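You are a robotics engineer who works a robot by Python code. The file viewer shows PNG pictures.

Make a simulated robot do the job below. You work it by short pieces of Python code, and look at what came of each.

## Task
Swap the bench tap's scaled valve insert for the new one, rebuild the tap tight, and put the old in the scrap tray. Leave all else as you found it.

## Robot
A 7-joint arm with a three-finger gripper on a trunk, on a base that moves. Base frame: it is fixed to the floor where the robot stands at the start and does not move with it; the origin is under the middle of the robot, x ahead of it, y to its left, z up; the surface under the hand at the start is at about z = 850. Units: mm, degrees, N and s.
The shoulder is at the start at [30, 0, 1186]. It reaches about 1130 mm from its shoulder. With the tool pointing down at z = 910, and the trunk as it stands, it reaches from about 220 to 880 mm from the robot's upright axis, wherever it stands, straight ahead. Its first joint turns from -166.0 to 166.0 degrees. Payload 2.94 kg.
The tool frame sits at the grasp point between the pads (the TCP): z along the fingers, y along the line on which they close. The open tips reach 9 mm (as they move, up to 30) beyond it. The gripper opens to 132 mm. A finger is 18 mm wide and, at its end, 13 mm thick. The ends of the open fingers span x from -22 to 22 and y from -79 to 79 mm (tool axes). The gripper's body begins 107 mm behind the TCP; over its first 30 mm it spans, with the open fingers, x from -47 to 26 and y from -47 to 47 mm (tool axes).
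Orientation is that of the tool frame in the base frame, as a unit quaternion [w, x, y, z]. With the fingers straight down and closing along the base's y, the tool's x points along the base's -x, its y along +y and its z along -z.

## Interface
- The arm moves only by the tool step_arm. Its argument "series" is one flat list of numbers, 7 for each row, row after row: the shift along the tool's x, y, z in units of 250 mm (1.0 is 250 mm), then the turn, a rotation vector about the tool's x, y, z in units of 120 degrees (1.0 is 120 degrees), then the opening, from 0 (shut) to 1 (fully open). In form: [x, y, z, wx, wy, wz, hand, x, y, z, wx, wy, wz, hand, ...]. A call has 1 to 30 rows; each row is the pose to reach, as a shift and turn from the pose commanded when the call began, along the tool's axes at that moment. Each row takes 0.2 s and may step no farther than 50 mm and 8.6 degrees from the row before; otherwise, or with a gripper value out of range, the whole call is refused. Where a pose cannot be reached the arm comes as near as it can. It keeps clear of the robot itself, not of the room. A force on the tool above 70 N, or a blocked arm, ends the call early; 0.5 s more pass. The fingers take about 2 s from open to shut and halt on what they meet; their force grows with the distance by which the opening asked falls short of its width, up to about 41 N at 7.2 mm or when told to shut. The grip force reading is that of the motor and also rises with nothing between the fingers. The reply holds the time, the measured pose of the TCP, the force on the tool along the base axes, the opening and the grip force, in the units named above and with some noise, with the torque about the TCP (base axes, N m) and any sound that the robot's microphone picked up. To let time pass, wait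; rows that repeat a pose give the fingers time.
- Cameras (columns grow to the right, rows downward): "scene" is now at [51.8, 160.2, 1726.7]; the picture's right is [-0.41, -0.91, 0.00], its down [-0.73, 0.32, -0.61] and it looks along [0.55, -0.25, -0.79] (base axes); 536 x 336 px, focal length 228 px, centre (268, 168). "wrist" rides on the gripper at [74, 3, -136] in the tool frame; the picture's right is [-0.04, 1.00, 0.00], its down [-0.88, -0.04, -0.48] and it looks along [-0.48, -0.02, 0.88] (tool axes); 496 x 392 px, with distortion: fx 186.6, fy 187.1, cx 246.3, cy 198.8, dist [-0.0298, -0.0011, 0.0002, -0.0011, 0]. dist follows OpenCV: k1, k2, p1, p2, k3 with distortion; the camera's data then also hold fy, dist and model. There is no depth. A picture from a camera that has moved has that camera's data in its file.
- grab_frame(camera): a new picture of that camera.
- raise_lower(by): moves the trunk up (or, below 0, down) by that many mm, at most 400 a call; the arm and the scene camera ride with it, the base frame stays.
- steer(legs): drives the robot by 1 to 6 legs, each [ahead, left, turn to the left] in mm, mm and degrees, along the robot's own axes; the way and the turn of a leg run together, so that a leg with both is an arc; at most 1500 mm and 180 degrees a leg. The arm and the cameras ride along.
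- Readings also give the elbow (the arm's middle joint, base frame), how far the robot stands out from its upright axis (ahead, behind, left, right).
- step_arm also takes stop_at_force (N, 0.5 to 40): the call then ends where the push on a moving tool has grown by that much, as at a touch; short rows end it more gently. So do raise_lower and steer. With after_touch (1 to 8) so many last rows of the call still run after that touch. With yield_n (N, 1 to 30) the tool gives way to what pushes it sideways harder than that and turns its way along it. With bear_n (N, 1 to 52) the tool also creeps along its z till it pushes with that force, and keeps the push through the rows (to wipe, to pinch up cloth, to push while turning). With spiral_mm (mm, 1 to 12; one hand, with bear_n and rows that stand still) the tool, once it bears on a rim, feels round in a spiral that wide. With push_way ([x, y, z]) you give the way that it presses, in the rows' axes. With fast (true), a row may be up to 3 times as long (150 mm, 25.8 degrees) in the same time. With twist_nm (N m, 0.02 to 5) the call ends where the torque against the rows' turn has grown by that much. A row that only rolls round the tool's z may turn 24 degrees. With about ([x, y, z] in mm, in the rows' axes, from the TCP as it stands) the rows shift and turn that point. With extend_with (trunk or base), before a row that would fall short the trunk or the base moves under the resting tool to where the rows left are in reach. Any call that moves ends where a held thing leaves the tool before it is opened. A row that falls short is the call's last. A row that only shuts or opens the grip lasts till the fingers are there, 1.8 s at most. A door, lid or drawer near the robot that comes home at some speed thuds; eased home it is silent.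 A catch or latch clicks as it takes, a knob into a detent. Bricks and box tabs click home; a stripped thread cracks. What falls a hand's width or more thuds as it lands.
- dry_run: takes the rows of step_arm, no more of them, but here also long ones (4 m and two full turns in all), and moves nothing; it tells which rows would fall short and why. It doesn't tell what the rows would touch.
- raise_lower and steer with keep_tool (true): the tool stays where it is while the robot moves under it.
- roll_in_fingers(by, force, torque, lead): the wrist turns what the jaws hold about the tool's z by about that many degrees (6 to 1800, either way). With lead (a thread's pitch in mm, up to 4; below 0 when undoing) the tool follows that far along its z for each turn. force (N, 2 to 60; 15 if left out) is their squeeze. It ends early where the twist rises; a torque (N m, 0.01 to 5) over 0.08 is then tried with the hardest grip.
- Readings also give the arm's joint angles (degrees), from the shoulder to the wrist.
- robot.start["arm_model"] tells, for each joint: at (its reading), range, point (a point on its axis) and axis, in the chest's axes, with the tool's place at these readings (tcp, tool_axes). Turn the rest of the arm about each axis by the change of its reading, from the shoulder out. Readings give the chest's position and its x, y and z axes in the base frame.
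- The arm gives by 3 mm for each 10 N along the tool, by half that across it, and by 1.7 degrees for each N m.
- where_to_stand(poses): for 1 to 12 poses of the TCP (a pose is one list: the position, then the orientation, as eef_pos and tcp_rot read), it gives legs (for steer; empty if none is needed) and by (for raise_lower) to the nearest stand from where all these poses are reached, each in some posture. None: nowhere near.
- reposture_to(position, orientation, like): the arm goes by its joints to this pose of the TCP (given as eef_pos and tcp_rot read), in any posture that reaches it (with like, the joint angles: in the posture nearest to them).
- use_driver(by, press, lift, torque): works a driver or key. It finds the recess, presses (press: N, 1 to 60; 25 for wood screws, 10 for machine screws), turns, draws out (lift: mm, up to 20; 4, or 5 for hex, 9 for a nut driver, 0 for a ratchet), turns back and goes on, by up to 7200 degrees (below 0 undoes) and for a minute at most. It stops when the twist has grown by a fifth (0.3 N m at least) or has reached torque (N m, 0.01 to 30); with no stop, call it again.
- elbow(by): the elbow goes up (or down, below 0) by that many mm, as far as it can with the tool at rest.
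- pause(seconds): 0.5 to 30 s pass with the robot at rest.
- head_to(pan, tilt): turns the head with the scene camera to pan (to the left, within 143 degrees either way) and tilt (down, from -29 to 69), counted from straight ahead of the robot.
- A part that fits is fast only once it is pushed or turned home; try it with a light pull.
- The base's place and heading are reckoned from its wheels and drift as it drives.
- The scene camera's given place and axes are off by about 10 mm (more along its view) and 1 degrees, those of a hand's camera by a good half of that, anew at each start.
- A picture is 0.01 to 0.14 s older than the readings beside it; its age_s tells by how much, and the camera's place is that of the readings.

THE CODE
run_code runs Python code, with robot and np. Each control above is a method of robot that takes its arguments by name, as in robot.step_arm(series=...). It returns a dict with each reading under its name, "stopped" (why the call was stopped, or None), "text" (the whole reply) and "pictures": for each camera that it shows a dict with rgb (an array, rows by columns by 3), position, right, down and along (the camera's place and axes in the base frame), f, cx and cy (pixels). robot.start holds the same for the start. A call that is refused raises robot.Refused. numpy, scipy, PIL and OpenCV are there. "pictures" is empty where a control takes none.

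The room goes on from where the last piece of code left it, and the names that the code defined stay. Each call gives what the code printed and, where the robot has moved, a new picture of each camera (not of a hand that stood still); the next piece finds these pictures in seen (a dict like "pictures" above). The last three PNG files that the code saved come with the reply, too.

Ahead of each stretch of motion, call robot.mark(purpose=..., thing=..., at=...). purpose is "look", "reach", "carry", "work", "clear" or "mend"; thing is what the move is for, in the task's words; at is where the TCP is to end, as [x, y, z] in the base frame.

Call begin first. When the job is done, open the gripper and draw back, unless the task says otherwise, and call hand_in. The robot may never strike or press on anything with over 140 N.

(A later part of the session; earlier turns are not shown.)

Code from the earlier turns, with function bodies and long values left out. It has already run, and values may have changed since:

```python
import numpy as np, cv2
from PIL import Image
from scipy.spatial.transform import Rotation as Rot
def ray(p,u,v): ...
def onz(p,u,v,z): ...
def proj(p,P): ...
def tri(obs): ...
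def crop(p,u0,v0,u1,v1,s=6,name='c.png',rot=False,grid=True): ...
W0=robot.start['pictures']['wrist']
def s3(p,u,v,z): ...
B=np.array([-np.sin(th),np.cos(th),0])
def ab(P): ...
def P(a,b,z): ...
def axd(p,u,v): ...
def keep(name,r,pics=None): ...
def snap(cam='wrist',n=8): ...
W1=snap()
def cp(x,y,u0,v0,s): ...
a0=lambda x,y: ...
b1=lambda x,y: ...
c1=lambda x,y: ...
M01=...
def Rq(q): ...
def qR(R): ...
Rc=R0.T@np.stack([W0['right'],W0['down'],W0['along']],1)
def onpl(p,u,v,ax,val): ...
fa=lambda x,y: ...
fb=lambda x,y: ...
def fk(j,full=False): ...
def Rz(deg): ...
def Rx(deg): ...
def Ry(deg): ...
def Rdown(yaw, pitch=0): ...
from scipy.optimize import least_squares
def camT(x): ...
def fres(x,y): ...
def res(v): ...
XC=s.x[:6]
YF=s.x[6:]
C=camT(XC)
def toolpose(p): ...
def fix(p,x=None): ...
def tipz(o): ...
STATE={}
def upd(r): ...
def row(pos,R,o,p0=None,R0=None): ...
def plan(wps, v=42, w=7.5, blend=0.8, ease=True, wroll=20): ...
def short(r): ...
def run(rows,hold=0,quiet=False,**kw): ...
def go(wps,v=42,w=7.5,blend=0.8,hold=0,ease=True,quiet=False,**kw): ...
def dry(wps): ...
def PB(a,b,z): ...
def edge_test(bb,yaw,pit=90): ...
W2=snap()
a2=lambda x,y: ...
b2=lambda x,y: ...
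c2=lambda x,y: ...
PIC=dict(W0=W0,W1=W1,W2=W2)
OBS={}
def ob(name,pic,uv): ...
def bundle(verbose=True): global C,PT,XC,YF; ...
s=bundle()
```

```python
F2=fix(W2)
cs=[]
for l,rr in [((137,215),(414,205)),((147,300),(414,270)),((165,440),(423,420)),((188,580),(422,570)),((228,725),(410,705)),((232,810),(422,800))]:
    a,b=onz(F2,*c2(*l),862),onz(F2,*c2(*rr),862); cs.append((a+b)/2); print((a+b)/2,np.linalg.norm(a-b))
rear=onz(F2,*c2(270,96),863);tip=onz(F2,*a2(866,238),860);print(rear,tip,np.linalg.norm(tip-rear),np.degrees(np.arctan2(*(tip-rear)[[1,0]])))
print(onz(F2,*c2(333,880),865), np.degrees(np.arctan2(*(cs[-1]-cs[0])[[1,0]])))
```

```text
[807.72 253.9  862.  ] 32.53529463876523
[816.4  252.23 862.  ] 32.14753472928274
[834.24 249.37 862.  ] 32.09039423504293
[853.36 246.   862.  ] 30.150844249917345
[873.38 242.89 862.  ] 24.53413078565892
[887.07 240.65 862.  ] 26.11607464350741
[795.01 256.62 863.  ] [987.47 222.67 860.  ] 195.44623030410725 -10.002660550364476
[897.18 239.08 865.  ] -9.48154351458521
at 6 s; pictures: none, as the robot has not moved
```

```python
DRV_REAR=np.array([795.0,256.3]);DRV_YAW=-9.7
dd=Rz(DRV_YAW)@np.array([1.,0,0]);g=np.r_[DRV_REAR,0]+45*dd;G_DRV=g.copy()
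STATE['pos'],STATE['R']=toolpose(W2)
Z=lambda h:np.array([0,0,float(h)])
robot.mark(purpose='reach',thing='screwdriver',at=list(g+Z(878)))
r=go([(g+Z(920),Rdown(DRV_YAW),52),(g+Z(886),None,52)],v=30,hold=1)
r=go([(g+Z(868),None,52)],v=2,ease=False,blend=0,stop_at_force=3)
print(r['text'])
```

```text
time_s: 6.9 | eef_pos: [839.6, 248.8, 884.9] | force: [-0.1, 0.1, 0.3] | torque: [-0.01, -0.01, -0.02] | opening: 52.5 | finger_force: 0.1 | joint angles: [-16.5, 26.9, 30.0, 88.3, 0.6, 34.1, 3.7] | joints allow a turn about the tool's z of: [160.0, -170.0]
time_s: 8.4 | eef_pos: [839.9, 247.4, 880.0] | force: [1.1, -0.2, -0.3] | torque: [-0.01, -0.01, 0.0] | opening: 52.5 | finger_force: 0.0 | joint angles: [-16.5, 27.2, 30.3, 88.2, 0.6, 33.5, 3.7] | joints allow a turn about the tool's z of: [160.0, -170.0] | stopped in row 5: the force on the tool changed by as much as was asked; the commanded pose now lies on the row's line, as far along as the tool got
time_s: 8.4
eef_pos: [839.9, 247.4, 880.0]
tcp_rot: [0.004, 0.085, 0.996, 0.003]
force: [1.1, -0.2, -0.3]
torque: [-0.01, -0.01, 0.0]
opening: 52.5
finger_force: 0.0
joint angles: [-16.5, 27.2, 30.3, 88.2, 0.6, 33.5, 3.7]
elbow: [566.4, 271.9, 1471.5]
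joints allow a turn about the tool's z of: [160.0, -170.0]
trunk travel left (down, up): [-250.0, 290.0]
robot x, y, heading: [229.0, 314.9, -21.9]
stands out: [653.0, 292.0, 278.0, 270.0]
chest position: [231.9, 315.1, 1185.6]
chest axes: [[0.9268, -0.3756, -0.0052], [0.3756, 0.9268, -0.0023], [0.0056, 0.0002, 1.0]]
head pan, tilt: [-23.9, 52.4]
stopped in row 5: the force on the tool changed by as much as was asked; the commanded pose now lies on the row's line, as far along as the tool got
at 8 s; pictures: scene, wrist
```

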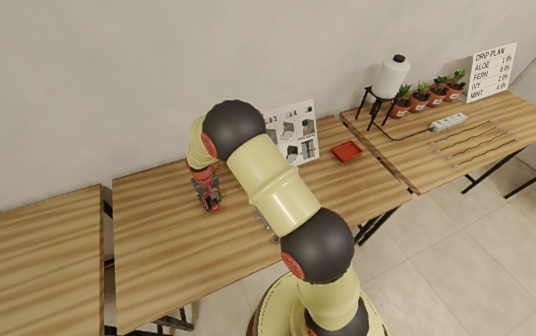

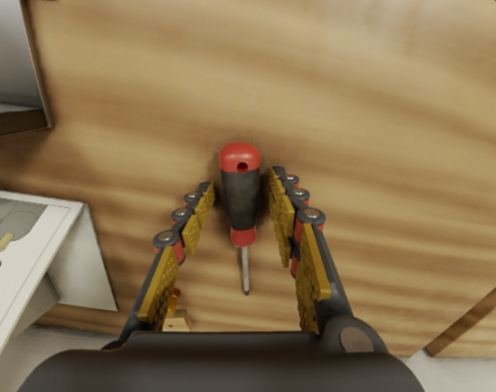

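```python
def ext(r):
    p=r['pictures']['wrist'];R=Rq(r['tcp_rot']);Rw=np.stack([p['right'],p['down'],p['along']],1)
    return R.T@(p['position']-np.array(r['eef_pos'])),np.degrees(Rot.from_matrix(Rc.T@R.T@Rw).as_rotvec())
print(r['pictures'].keys())
if 'wrist' in r['pictures']: print(ext(r))
ps=[toolpose(robot.grab_frame(camera='wrist')['pictures']['wrist']) for i in range(10)]
print(np.array([p[0] for p in ps]));print(np.array([np.degrees(Rot.from_matrix(Rdown(DRV_YAW).T@p[1]).as_rotvec()) for p in ps]))
print(toolpose(seen['wrist'])[0])
W3=snap();crop(W3,180,120,320,340,5,'a.png')
```

```text
dict_keys([])
[[839.48 247.64 879.89]
 [839.48 247.64 879.89]
 [839.48 247.64 879.89]
 [839.48 247.64 879.89]
 [839.48 247.64 879.89]
 [839.48 247.64 879.89]
 [839.48 247.64 879.89]
 [839.48 247.64 879.89]
 [839.48 247.64 879.89]
 [839.48 247.64 879.89]]
[[-0.21 -0.43  0.22]
 [-0.21 -0.43  0.22]
 [-0.21 -0.43  0.22]
 [-0.21 -0.43  0.22]
 [-0.21 -0.43  0.22]
 [-0.21 -0.43  0.22]
 [-0.21 -0.43  0.22]
 [-0.21 -0.43  0.22]
 [-0.21 -0.43  0.22]
 [-0.21 -0.43  0.22]]
[839.48 247.64 879.89]
at 8 s; pictures: a.png
```

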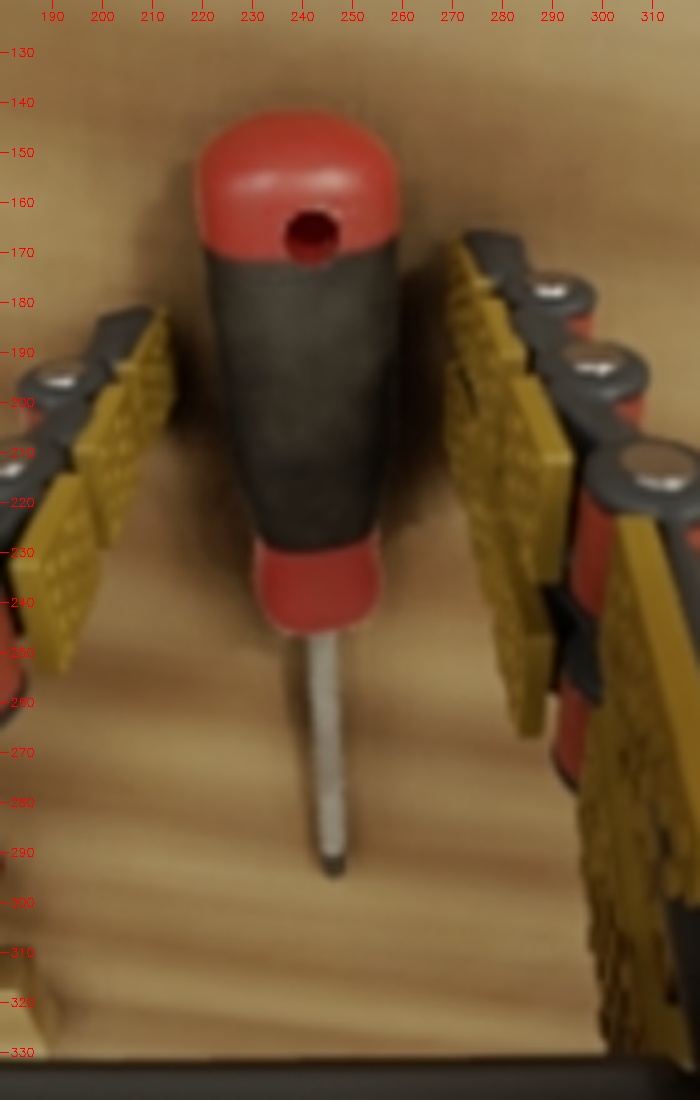

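```python
DIFF=[]
def sync():
    p=robot.grab_frame(camera='wrist')['pictures']['wrist']; pos,R=toolpose(p)
    r=STATE['r']; Rr=Rq(r['tcp_rot'])
    DIFF.append(np.r_[R.T@(np.array(r['eef_pos'])-pos),np.degrees(Rot.from_matrix(R.T@Rr).as_rotvec())])
    STATE['pos'],STATE['R']=pos,R; return pos,R
_run=run
def run(rows,hold=0,quiet=False,**kw):
    r=_run(rows,hold,quiet,**kw); sync(); return r
sync();PIC['W3']=W3
a3=lambda x,y:cp(x,y,180,120,5)
ob('dhole','W3',a3(312,237));ob('dtip','W3',a3(333,875))
F3=fix(W3)
for l,rr in [((197,190),(400,185)),((210,300),(399,295)),((226,440),(397,430))]:
    a,b=onz(F3,*a3(*l),865.5),onz(F3,*a3(*rr),865.5); print((a+b)/2,np.linalg.norm(a-b))
print(onz(F3,*a3(297,110),866),onz(F2,*c2(270,96),866),onz(F3,*a3(333,877),865),onz(F2,*a2(866,238),865))
robot.mark(purpose='reach',thing='screwdriver',at=list(g+Z(883)))
r=run([(g+Z(883),Rdown(DRV_YAW),45),(g+Z(883),Rdown(DRV_YAW),0)],hold=1)
print(STATE['pos'],DIFF)
W4=snap();crop(W4,180,120,320,340,5,'a.png')
```

```text
[806.27 253.55 865.5 ] 32.18792380600273
[824.74 250.4  865.5 ] 31.748717600078262
[851.16 245.79 865.5 ] 31.138448402101645
[794.44 256.04 866.  ] [794.59 256.84 866.  ] [977.86 223.59 865.  ] [982.46 223.8  865.  ]
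time_s: 9.9 | eef_pos: [839.5, 249.2, 881.4] | force: [-0.5, -0.3, 0.0] | mean force: [-0.02, -0.19, 0.27] | torque: [-0.01, -0.03, -0.05] | opening: 33.6 | finger_force: 40.9 | joint angles: [-16.7, 27.6, 29.8, 87.7, 0.3, 35.0, 3.7] | joints allow a turn about the tool's z of: [160.0, -170.0]
[839.79 248.82 883.44] [array([-0.45, -0.16, -0.11, -0.17,  0.01, -0.17]), array([ 0.33,  0.33,  2.04, -0.15, -0.01, -0.2 ])]
at 10 s; pictures: scene, wrist, a.png
```

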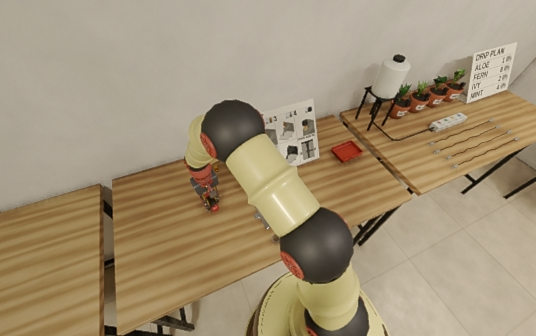

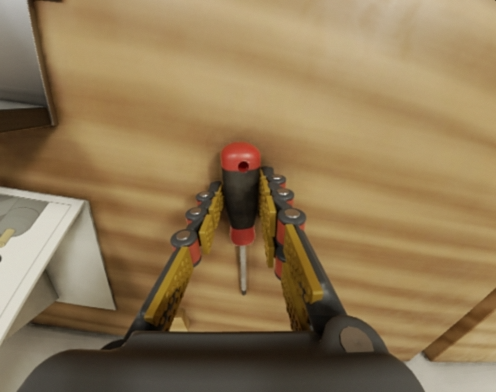

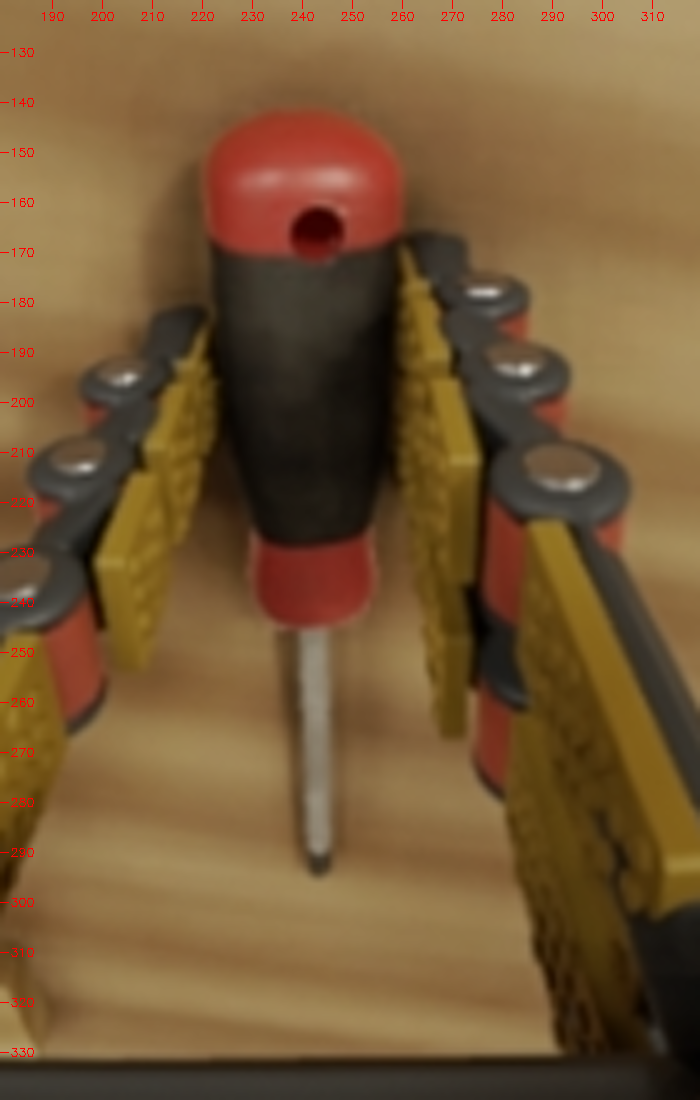

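```python
T_GRASP1=(STATE['pos'].copy(),STATE['R'].copy())
robot.mark(purpose='carry',thing='screwdriver',at=list(PB(340,-20,884)))
r=go([(g+Z(950),None),(PB(620,510,1055),Rdown(-12)),(PB(560,400,1062),Rdown(-10))],hold=2)
W5=snap();PIC['W5']=W5
print(r['text'])
u,v=proj(fix(W5),PT['screw']);print(u,v);crop(W5,u-70,v-70,u+50,v+50,9,'a.png')
```

```text
time_s: 13.2 | eef_pos: [669.7, 150.2, 1060.6] | force: [-0.2, 0.9, -0.4] | mean force: [0.04, 0.05, -0.8] | torque: [0.01, 0.04, 0.0] | opening: 33.6 | finger_force: 40.6 | joint angles: [-1.5, -3.0, 27.5, 110.9, 0.4, 44.5, -10.6] | joints allow a turn about the tool's z of: [180.0, -160.0]
time_s: 13.2
eef_pos: [669.7, 150.2, 1060.6]
tcp_rot: [0.0, 0.09, 0.996, 0.001]
force: [-0.2, 0.9, -0.4]
mean force: [0.04, 0.05, -0.8]
torque: [0.01, 0.04, 0.0]
opening: 33.6
finger_force: 40.6
joint angles: [-1.5, -3.0, 27.5, 110.9, 0.4, 44.5, -10.6]
elbow: [368.2, 263.5, 1594.8]
joints allow a turn about the tool's z of: [180.0, -160.0]
trunk travel left (down, up): [-250.0, 290.0]
robot x, y, heading: [229.0, 314.9, -21.9]
stands out: [526.0, 292.0, 275.0, 270.0]
chest position: [229.7, 313.9, 1185.9]
chest axes: [[0.9268, -0.3756, -0.0036], [0.3756, 0.9268, -0.001], [0.0037, -0.0005, 1.0]]
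head pan, tilt: [-23.9, 52.4]
171.83908919846198 162.6687484771624
at 13 s; pictures: scene, wrist, a.png
```

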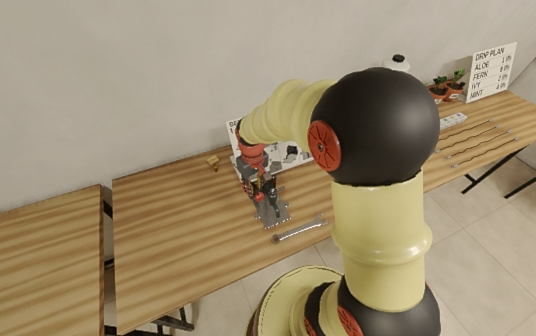

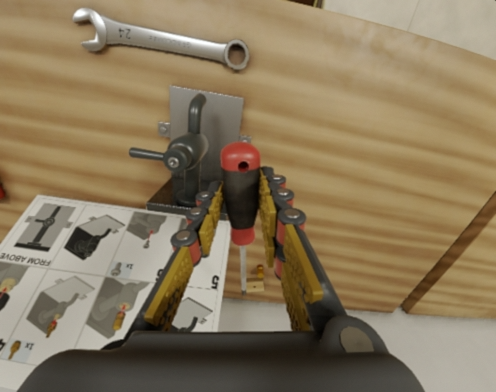

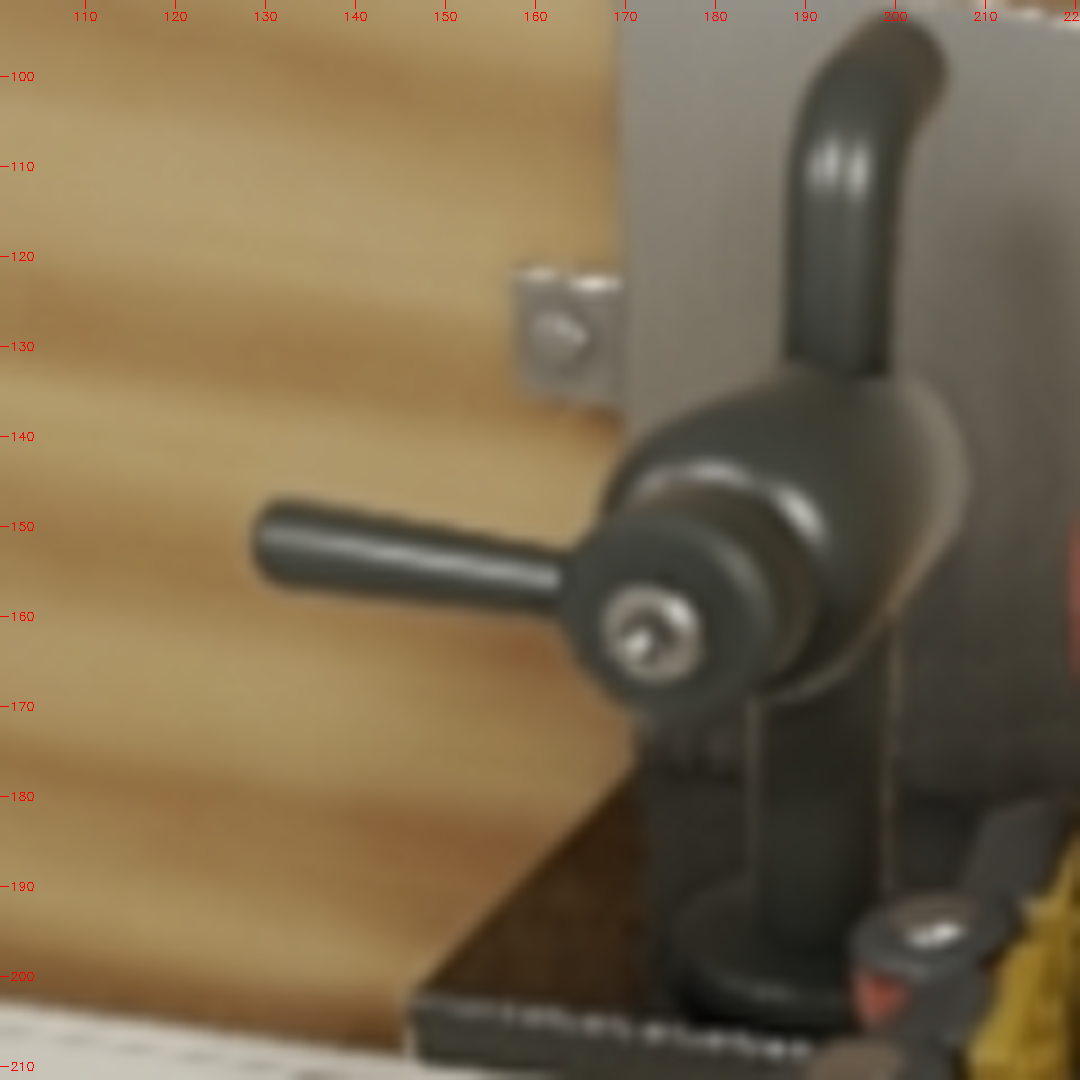

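```python
r=go([(PB(500,200,1055),Rdown(0))],hold=2)
W6=snap();PIC['W6']=W6
u,v=proj(fix(W6),PT['screw']);print(u,v);crop(W6,u-80,v-70,u+40,v+50,9,'a.png')
crop(W6,0,170,330,340,4,'b.png',rot=True)
crop(W5,0,180,250,392,5,'c.png',rot=True)
```

```text
time_s: 15.8 | eef_pos: [541.3, -15.6, 1054.9] | force: [0.2, -0.2, -0.8] | mean force: [-0.07, -0.01, -0.66] | torque: [0.02, 0.07, 0.01] | opening: 33.6 | finger_force: 41.1 | joint angles: [26.1, -4.6, 28.5, 112.8, 0.2, 43.0, -48.4] | joints allow a turn about the tool's z of: [220.0, -120.0]
321.5801728849739 247.8949095391405
at 16 s; pictures: scene, wrist, a.png, b.png, c.png
```

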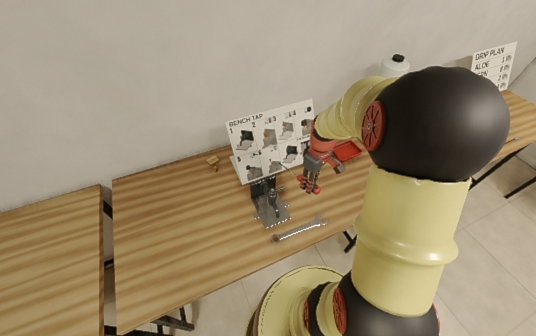

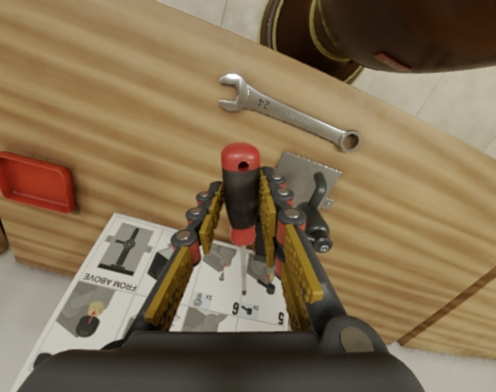

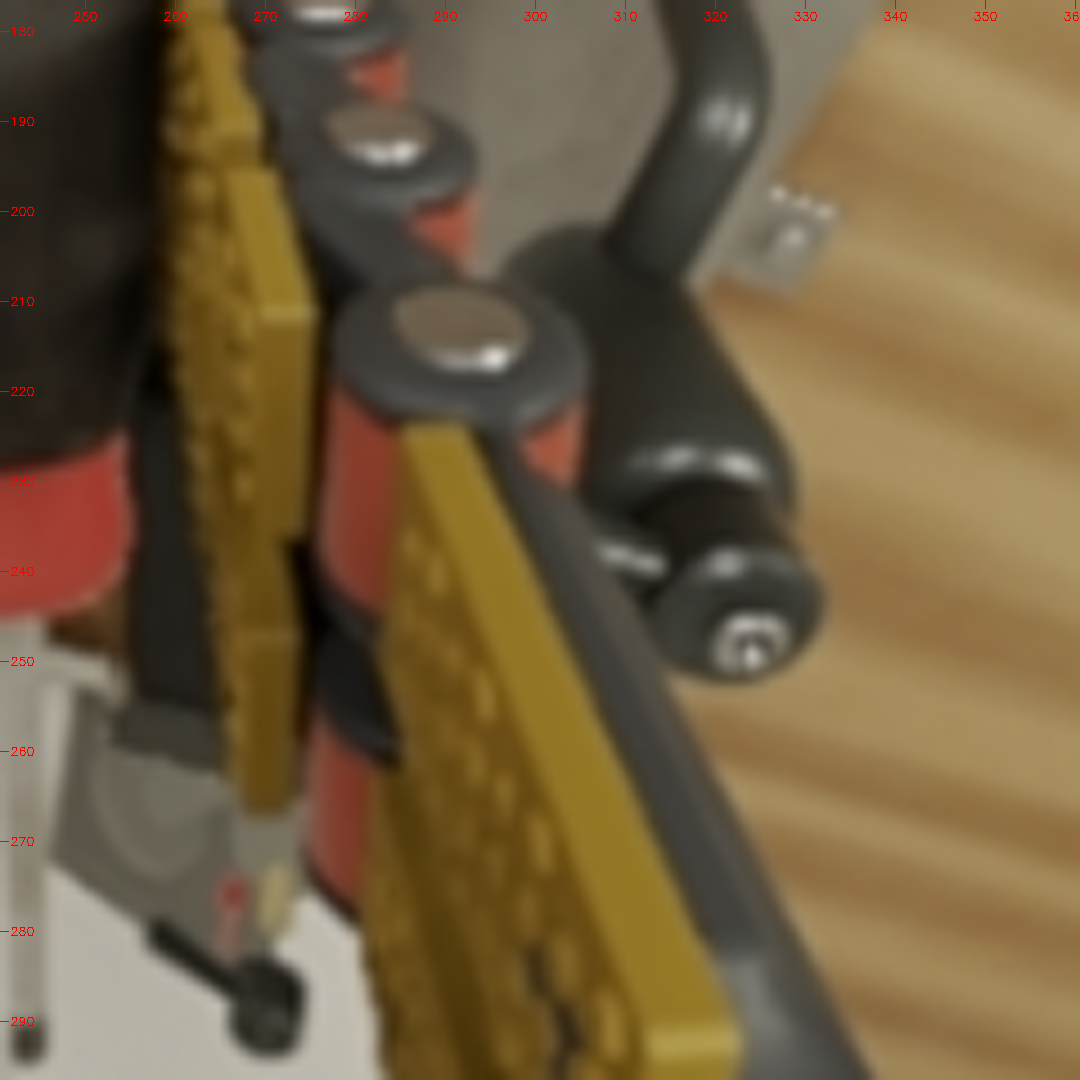

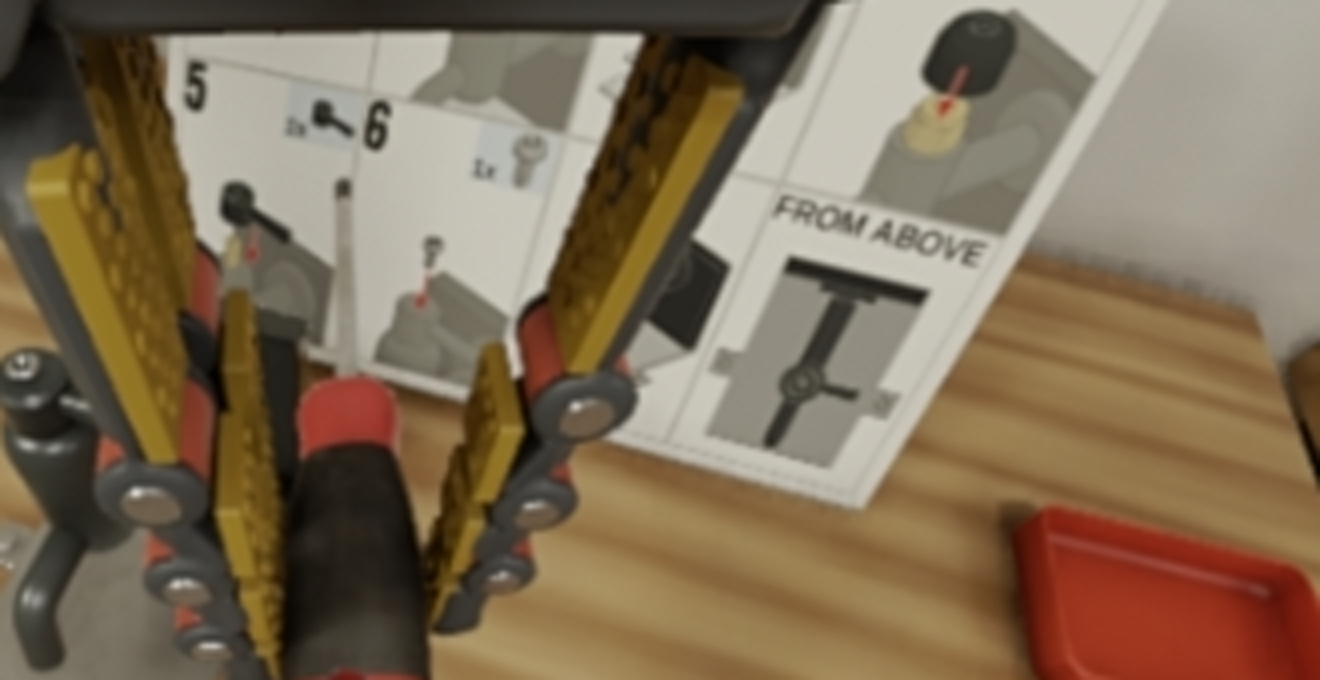

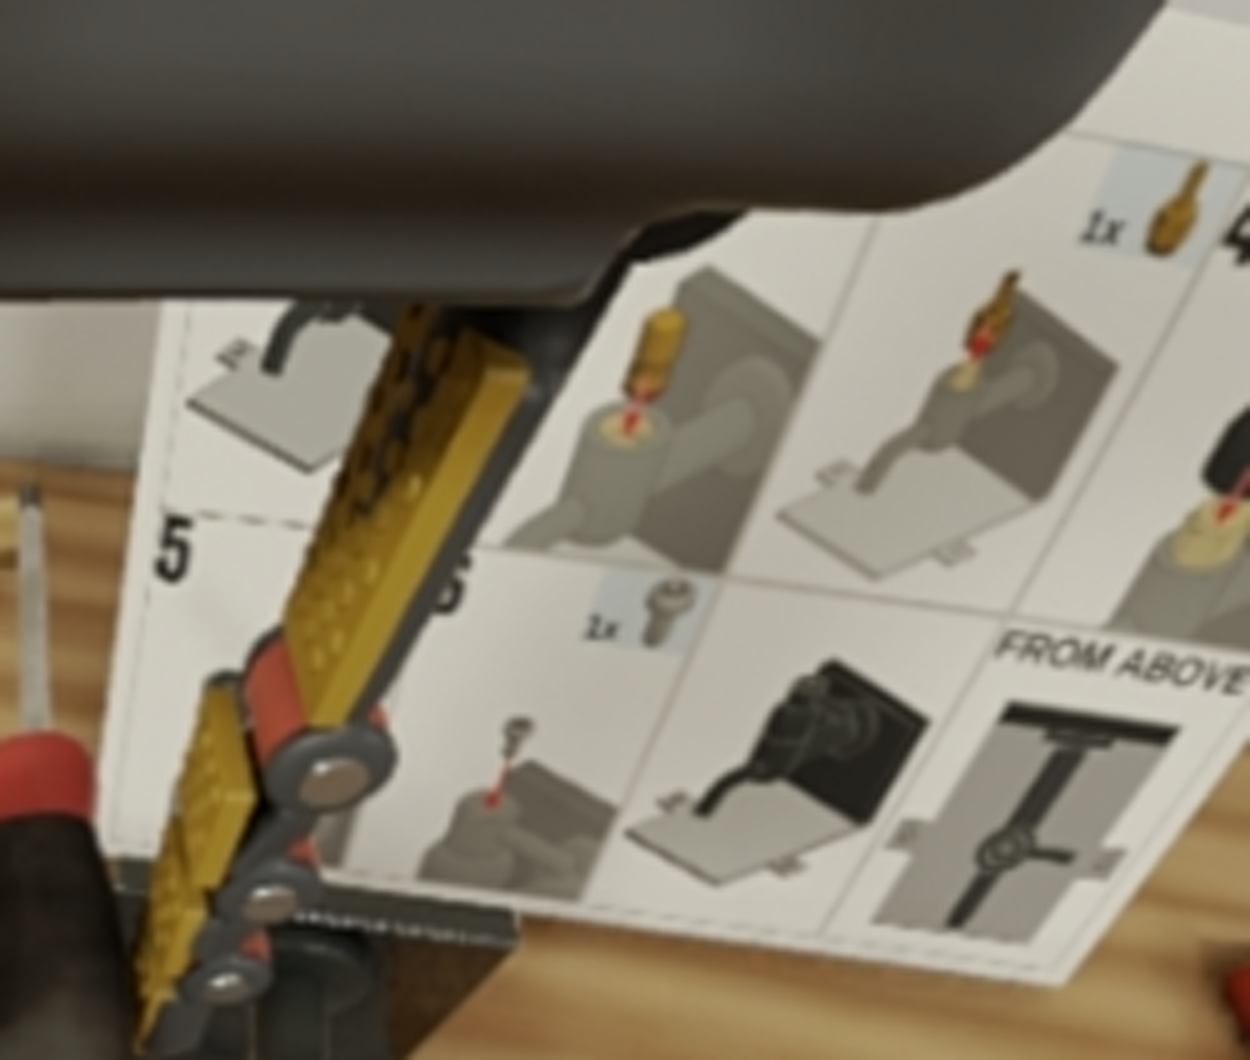

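```python
crop(W5,60,0,260,145,6,'a.png');crop(W6,205,60,375,215,7,'b.png')
c5=crop(W5,160,148,186,174,20,'c.png');c6=crop(W6,310,234,336,260,20,'c.png');Image.fromarray(np.hstack([c5,c6])).save('c.png')
```

```text
at 16 s; pictures: a.png, b.png, c.png
```

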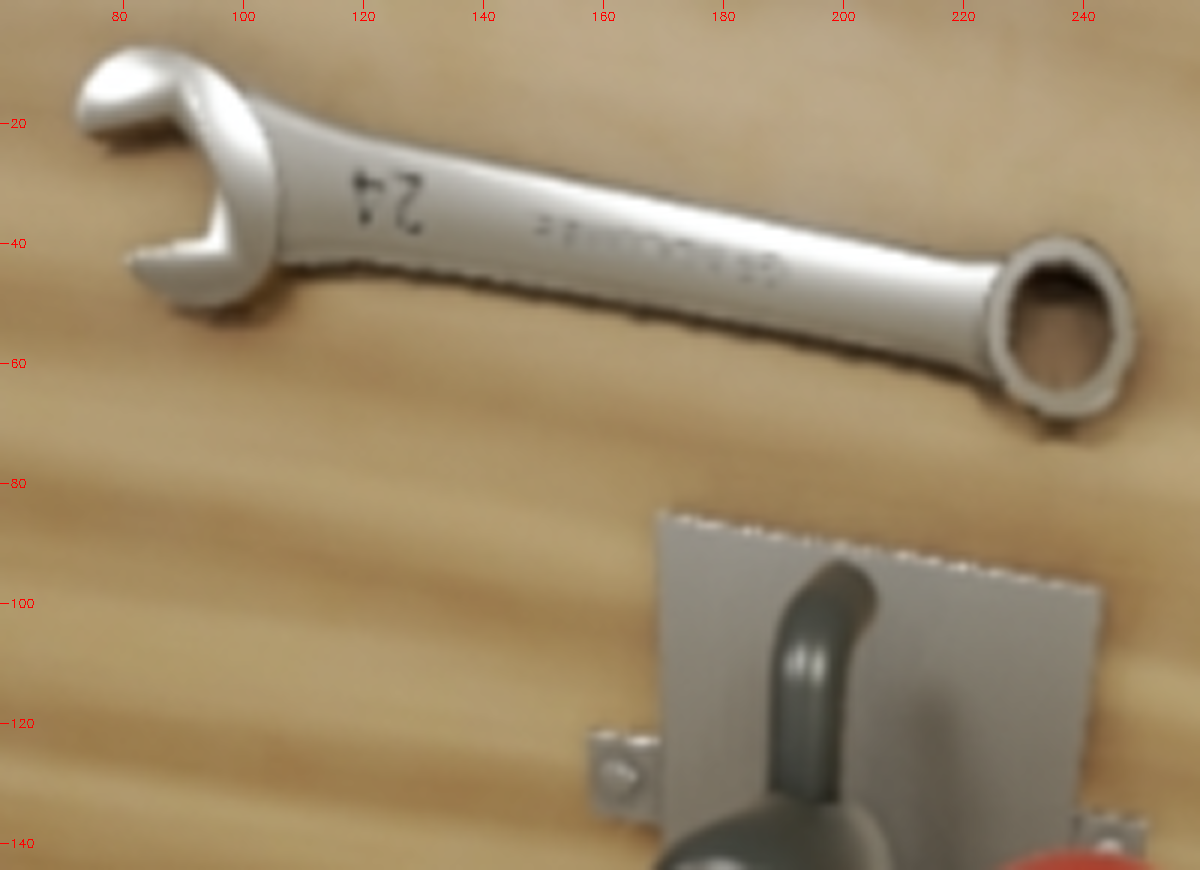

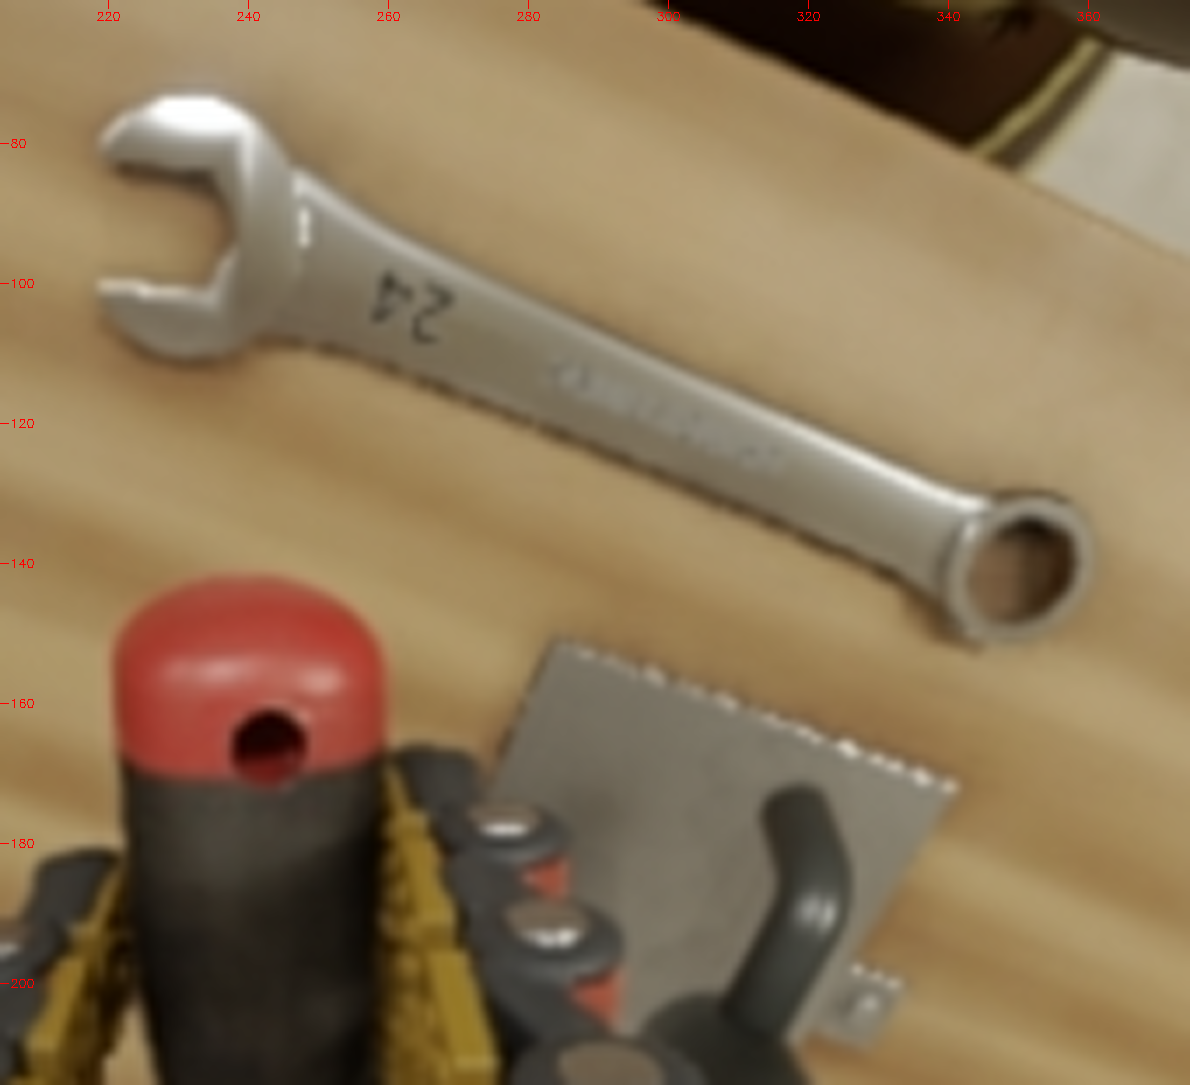

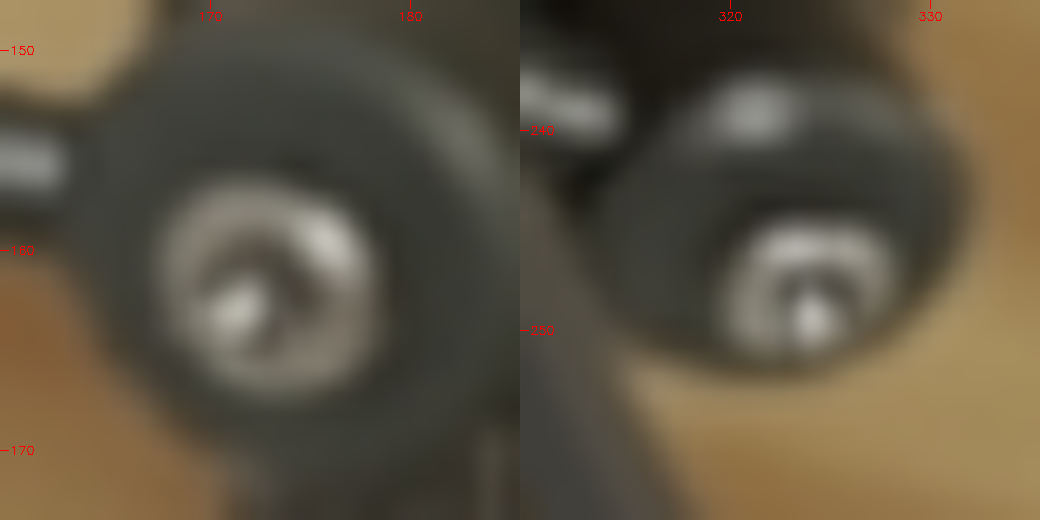

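```python
a5=lambda x,y:cp(x,y,60,0,6);b6=lambda x,y:cp(x,y,205,60,7)
ob('screw','W5',cp(266,289,160,148,20));ob('screw','W6',cp(808-520,292,310,234,20))
for n,u,v in [('ring',(1061,328),(1020,570)),('pl1',(1103,591),(960,785)),('pl2',(660,512),(556,638)),('n24',(388,202),(411,307)),('jaw1',(126,263),(97,290))]:
    ob(n,'W5',a5(*u));ob(n,'W6',b6(*v))
ob('lug','W6',b6(866,1006)); ob('levend','W5',cp(252,540,101,92,9))
s=bundle(False)
# sheet plane: corners
crop(W5,0,185,240,392,5,'a.png');crop(W6,20,200,300,372,4,'b.png')
for n in('screw','ring','pl1','pl2','n24','jaw1','lug'):print(n,PT[n],ab(PT[n]))
print(np.mean(DIFF,0),np.std(DIFF,0))
```

```text
cam [ 0.38  5.43  5.33  0.18 -0.49 -0.9 ] [0.23 0.27 1.19 0.12 0.09 0.06] fing [ 16.44  12.69   8.32 -16.31 -23.25 -42.08 -48.99 -67.65] rms 0.7272451704816876
screw [ 637.36   85.2  1006.49] [ 553.4   327.46 1006.49]
ring [536.19 167.29 856.5 ] [428.2 363.5 856.5]
pl1 [594.17 165.49 851.08] [482.28 384.5  851.08]
pl2 [551.38  54.68 851.46] [486.19 265.77 851.46]
n24 [474.38  16.36 853.53] [430.28 200.41 853.53]
jaw1 [468.35 -54.99 852.38] [452.61 132.38 852.38]
lug [662.32 151.16 851.44] [550.61 397.93 851.44]
[-0.21 -0.44  0.42 -0.09  0.02 -0.07] [0.32 0.56 0.95 0.07 0.07 0.11]
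at 16 s; pictures: a.png, b.png
```

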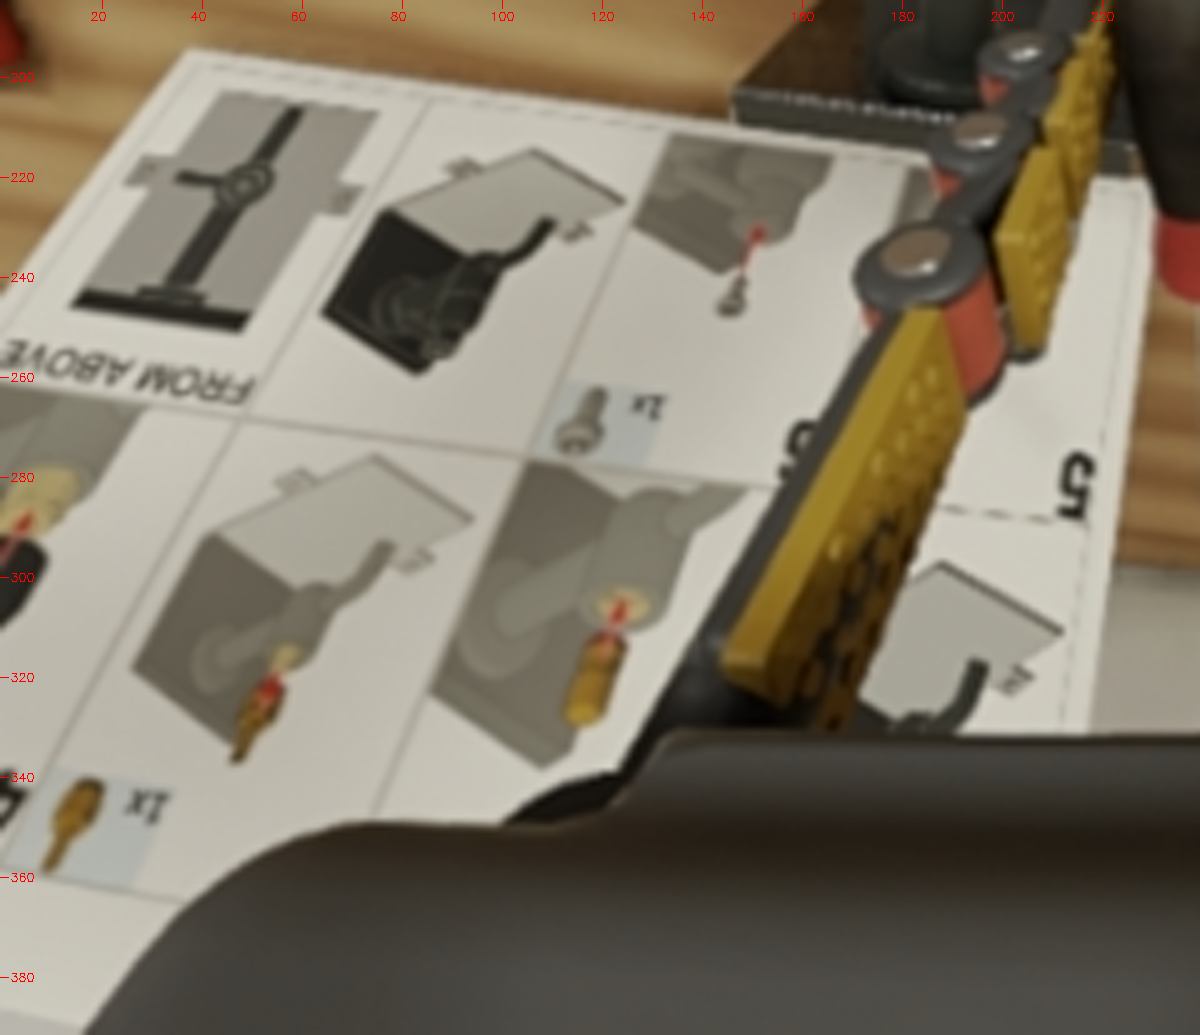

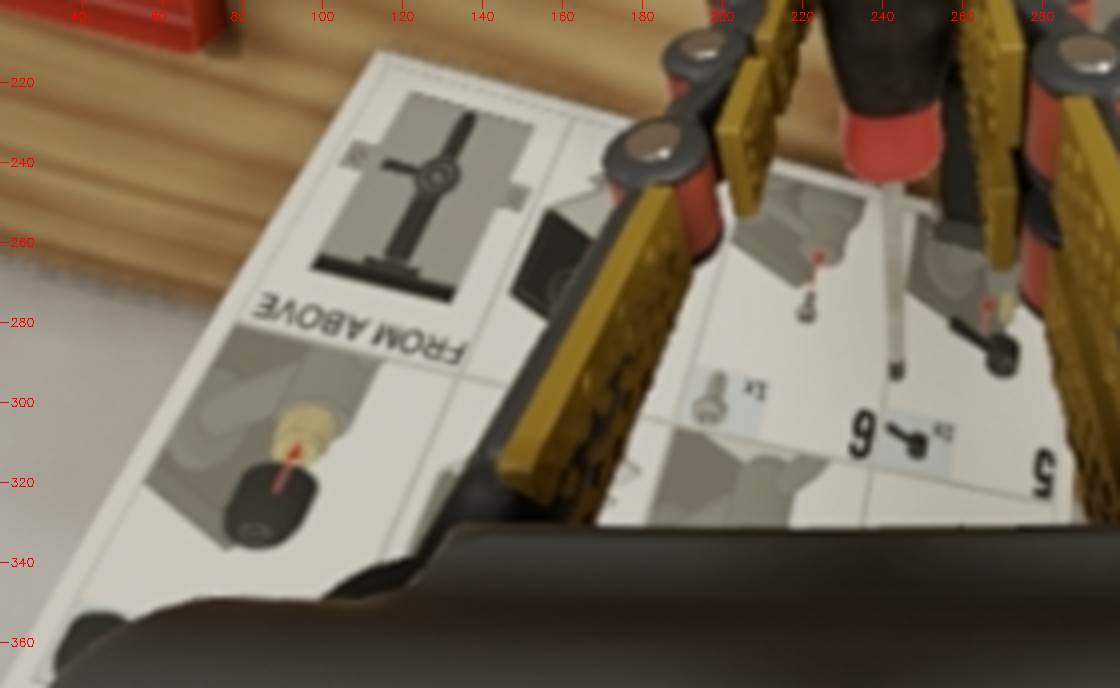

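```python
s5=lambda x,y:cp(x,y,0,185,5);s6=lambda x,y:cp(x,y,20,200,4)
for n,u,v in [('sh0',(191,48),(379,51)),('shx',(240,421),(458,377)),('sha',(71,304),(310,268)),('shb',(243,333),(454,303)),('sh6',(759,232),(819,258)),('sh5',(1076,486),(1044,474)),('sh1x',(648,407),(754,391)),('shc',(243,184),(436,176))]:
    ob(n,'W5',s5(*u));ob(n,'W6',s6(*v))
s=bundle(False)
for n in('screw','ring','pl1','pl2','sh0','shx','sh5','bhole','newtop'):print(n,PT[n],ab(PT[n]))
def edgepts(W,us,v0,v1):
    F=fix(W);im=W['f32'];out=[]
    for u in us:
        col=im[v0:v1,u];w=(col[:,0]-col[:,2]);gsig=np.diff(w);i=np.argmax(gsig);lo=max(i-2,0);ww=np.clip(gsig[lo:i+3],0,None);v=v0+lo+(ww*np.arange(len(ww))).sum()/ww.sum()+.5
        out.append(ab(onz(F,u,v,850)))
    return np.array(out)
print(edgepts(W6,[175,200,225,250],0,70));print(edgepts(W6,[380,420,460],70,160));print(edgepts(W1,[20,80,130,280,340],20,80))
```

```text
cam [ 0.36  5.45  5.3   0.19 -0.5  -0.9 ] [0.23 0.26 1.19 0.11 0.09 0.06] fing [ 16.44  12.69   8.32 -16.32 -23.26 -42.1  -49.01 -67.67] rms 0.6905711892319855
screw [ 637.33   85.15 1006.48] [ 553.39  327.41 1006.48]
ring [536.13 167.24 856.46] [428.16 363.43 856.46]
pl1 [594.12 165.44 851.03] [482.24 384.43 851.03]
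pl2 [551.31  54.62 851.46] [486.14 265.69 851.46]
sh0 [ 672.08 -303.6   853.12] [737.28 -16.86 853.12]
shx [ 776.17 -227.55  973.8 ] [803.38  93.81 973.8 ]
sh5 [876.6   50.44 961.29] [787.21 388.95 961.29]
bhole [1034.68   95.93  860.99] [914.94 492.59 860.99]
newtop [976.99 121.79 875.98] [851.74 493.84 875.98]
[[363.81  42.17 850.  ]
 [362.57  77.14 850.  ]
 [361.76 113.17 850.  ]
 [360.71 150.3  850.  ]]
[[353.72 372.16 850.  ]
 [351.31 455.88 850.  ]
 [348.84 552.04 850.  ]]
[[361.01 136.09 850.  ]
 [356.62 282.42 850.  ]
 [299.81 408.06 850.  ]
 [343.61 698.24 850.  ]
 [339.91 816.07 850.  ]]
at 16 s; pictures: none, as the robot has not moved
```

```python
ep=np.vstack([edgepts(W6,[175,200,225,250],0,70),edgepts(W6,[380,420,460],70,160)]);EK=np.polyfit(ep[:,1],ep[:,0],1);print(EK,np.degrees(np.arctan(EK[0])))
bE=-30;E=PB(np.polyval(EK,bE),bE,0);EY=8.5;de=Rz(EY)@np.array([1.,0,0])
ge=E-7*de
dry([(ge+Z(930),Rdown(EY)),(ge+Z(884),Rdown(EY)),(ge+Z(930),Rdown(EY)),(ge-60*de+Z(945),Rdown(EY,45)),(ge-100*de+Z(880),Rdown(EY,90)),(ge-20*de+Z(866),Rdown(EY,90)),(ge-20*de+Z(940),Rdown(EY,90)),(PB(430,150,1150),Rdown(-10,45)),(PB(553,327,1200),Rdown(-21,0))])
print(ge)
```

```text
[ -0.03 365.02] -1.7042403047866925
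every row is in reach
[ 318.18 -171.63    0.  ]
at 16 s; pictures: scene, wrist
```

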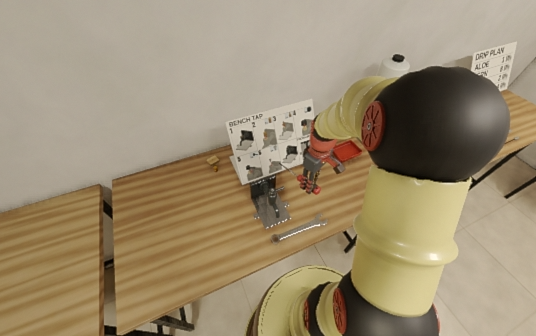

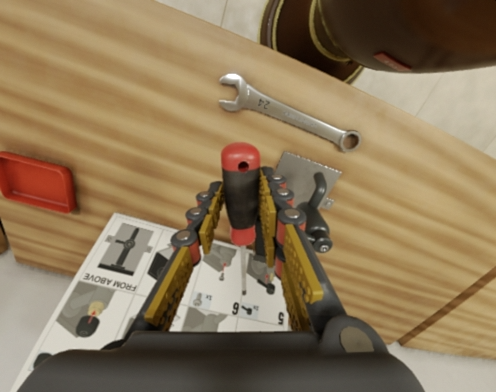

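```python
robot.mark(purpose='carry',thing='screwdriver',at=list(ge+Z(883.4)))
r=go([(ge+np.array([30,20,960]),Rdown(EY)),(ge+Z(915),None),(ge+Z(889),None,None,15)],hold=1)
r=go([(ge+Z(880),None)],v=2,ease=False,blend=0,stop_at_force=2)
print(STATE['pos'])
W7=snap();PIC['W7']=W7;crop(W7,160,110,330,320,5,'a.png')
```

```text
time_s: 18.4 | eef_pos: [318.3, -171.7, 887.8] | force: [-0.2, -0.5, 0.0] | torque: [-0.02, 0.04, -0.01] | opening: 33.6 | finger_force: 41.1 | joint angles: [60.4, 14.2, 37.3, 102.2, 0.2, 26.1, -91.3] | joints allow a turn about the tool's z of: [260.0, -80.0]
time_s: 19.8 | eef_pos: [317.5, -170.4, 882.7] | force: [-0.4, -0.7, -1.0] | torque: [-0.04, 0.04, -0.01] | opening: 33.6 | finger_force: 40.9 | joint angles: [60.5, 14.7, 37.6, 102.0, 0.2, 25.6, -91.5] | joints allow a turn about the tool's z of: [260.0, -80.0] | stopped in row 4: the force on the tool changed by as much as was asked; the commanded pose now lies on the row's line, as far along as the tool got
[ 318.09 -171.42  882.65]
at 20 s; pictures: scene, wrist, a.png
```

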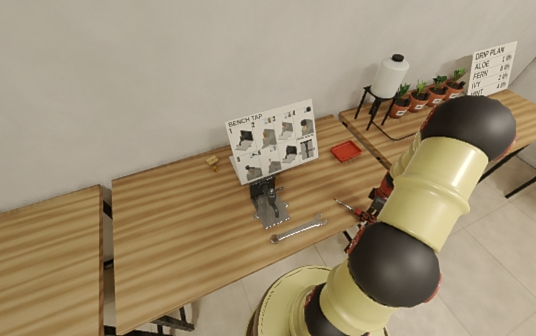

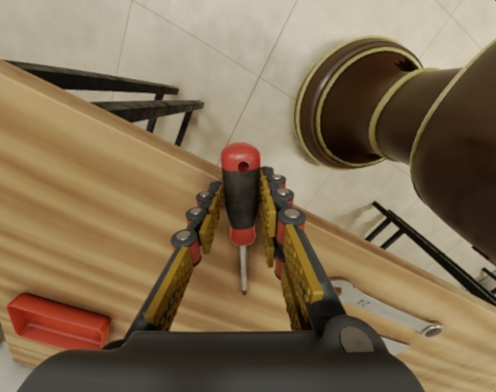

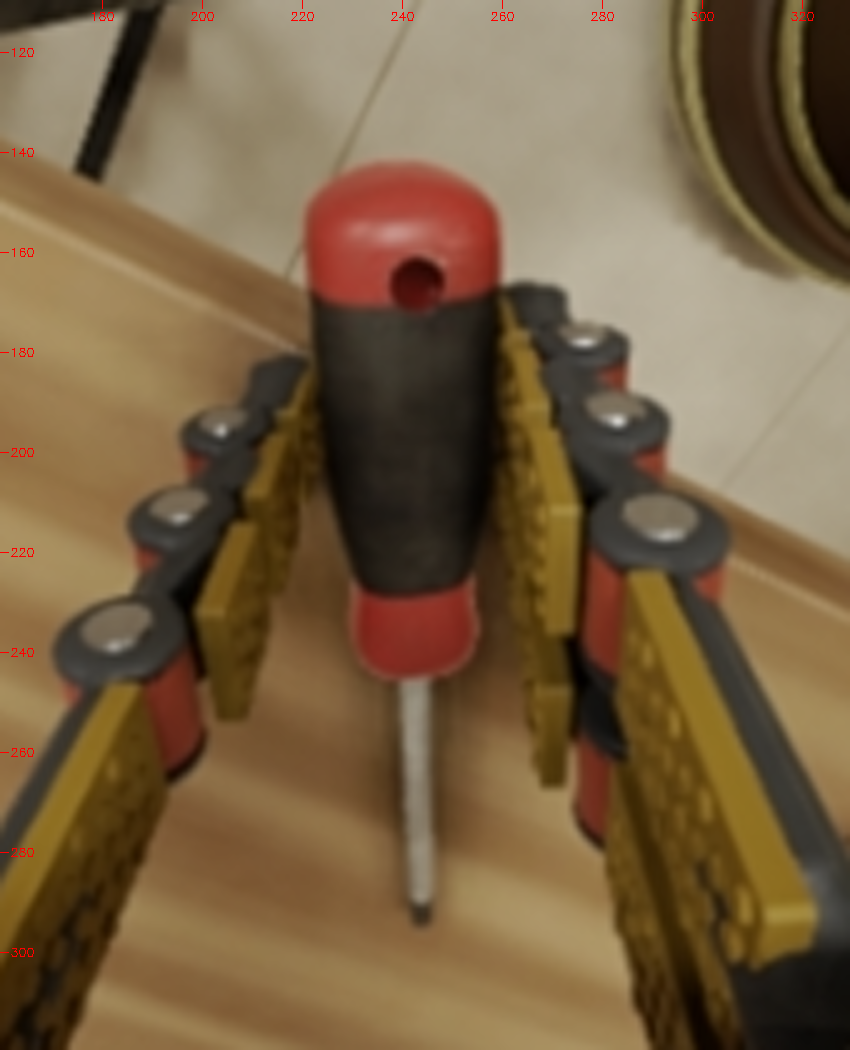

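```python
F7=fix(W7);a7=lambda x,y:cp(x,y,160,110,5)
e1,e2=onz(F7,*a7(0,203),850),onz(F7,*a7(848,608),850);print(ab(e1),ab(e2),np.polyval(EK,[e1@B,e2@B]))
t=np.linalg.solve(np.c_[de[:2],-(e2-e1)[:2]],(e1-STATE['pos'])[:2]);print('edge ahead of TCP',t[0])
robot.mark(purpose='clear',thing='screwdriver',at=list(ge+Z(930)))
p=STATE['pos'].copy()
r=run([(p,STATE['R'],38)],hold=1)
W8=snap();crop(W8,160,110,330,320,5,'a.png')
```

```text
[ 365.74 -113.75  850.  ] [358.31  75.54 850.  ] [368.41 362.78]
edge ahead of TCP 3.211054237744818
time_s: 20.8 | eef_pos: [317.8, -170.5, 882.4] | force: [-0.2, 0.1, -0.1] | mean force: [0.06, 0.02, -0.29] | torque: [0.01, -0.01, -0.03] | opening: 37.9 | finger_force: 0.1 | joint angles: [60.4, 14.8, 37.5, 101.9, 0.1, 25.7, -91.3] | joints allow a turn about the tool's z of: [260.0, -80.0]
at 21 s; pictures: scene, wrist, a.png
```

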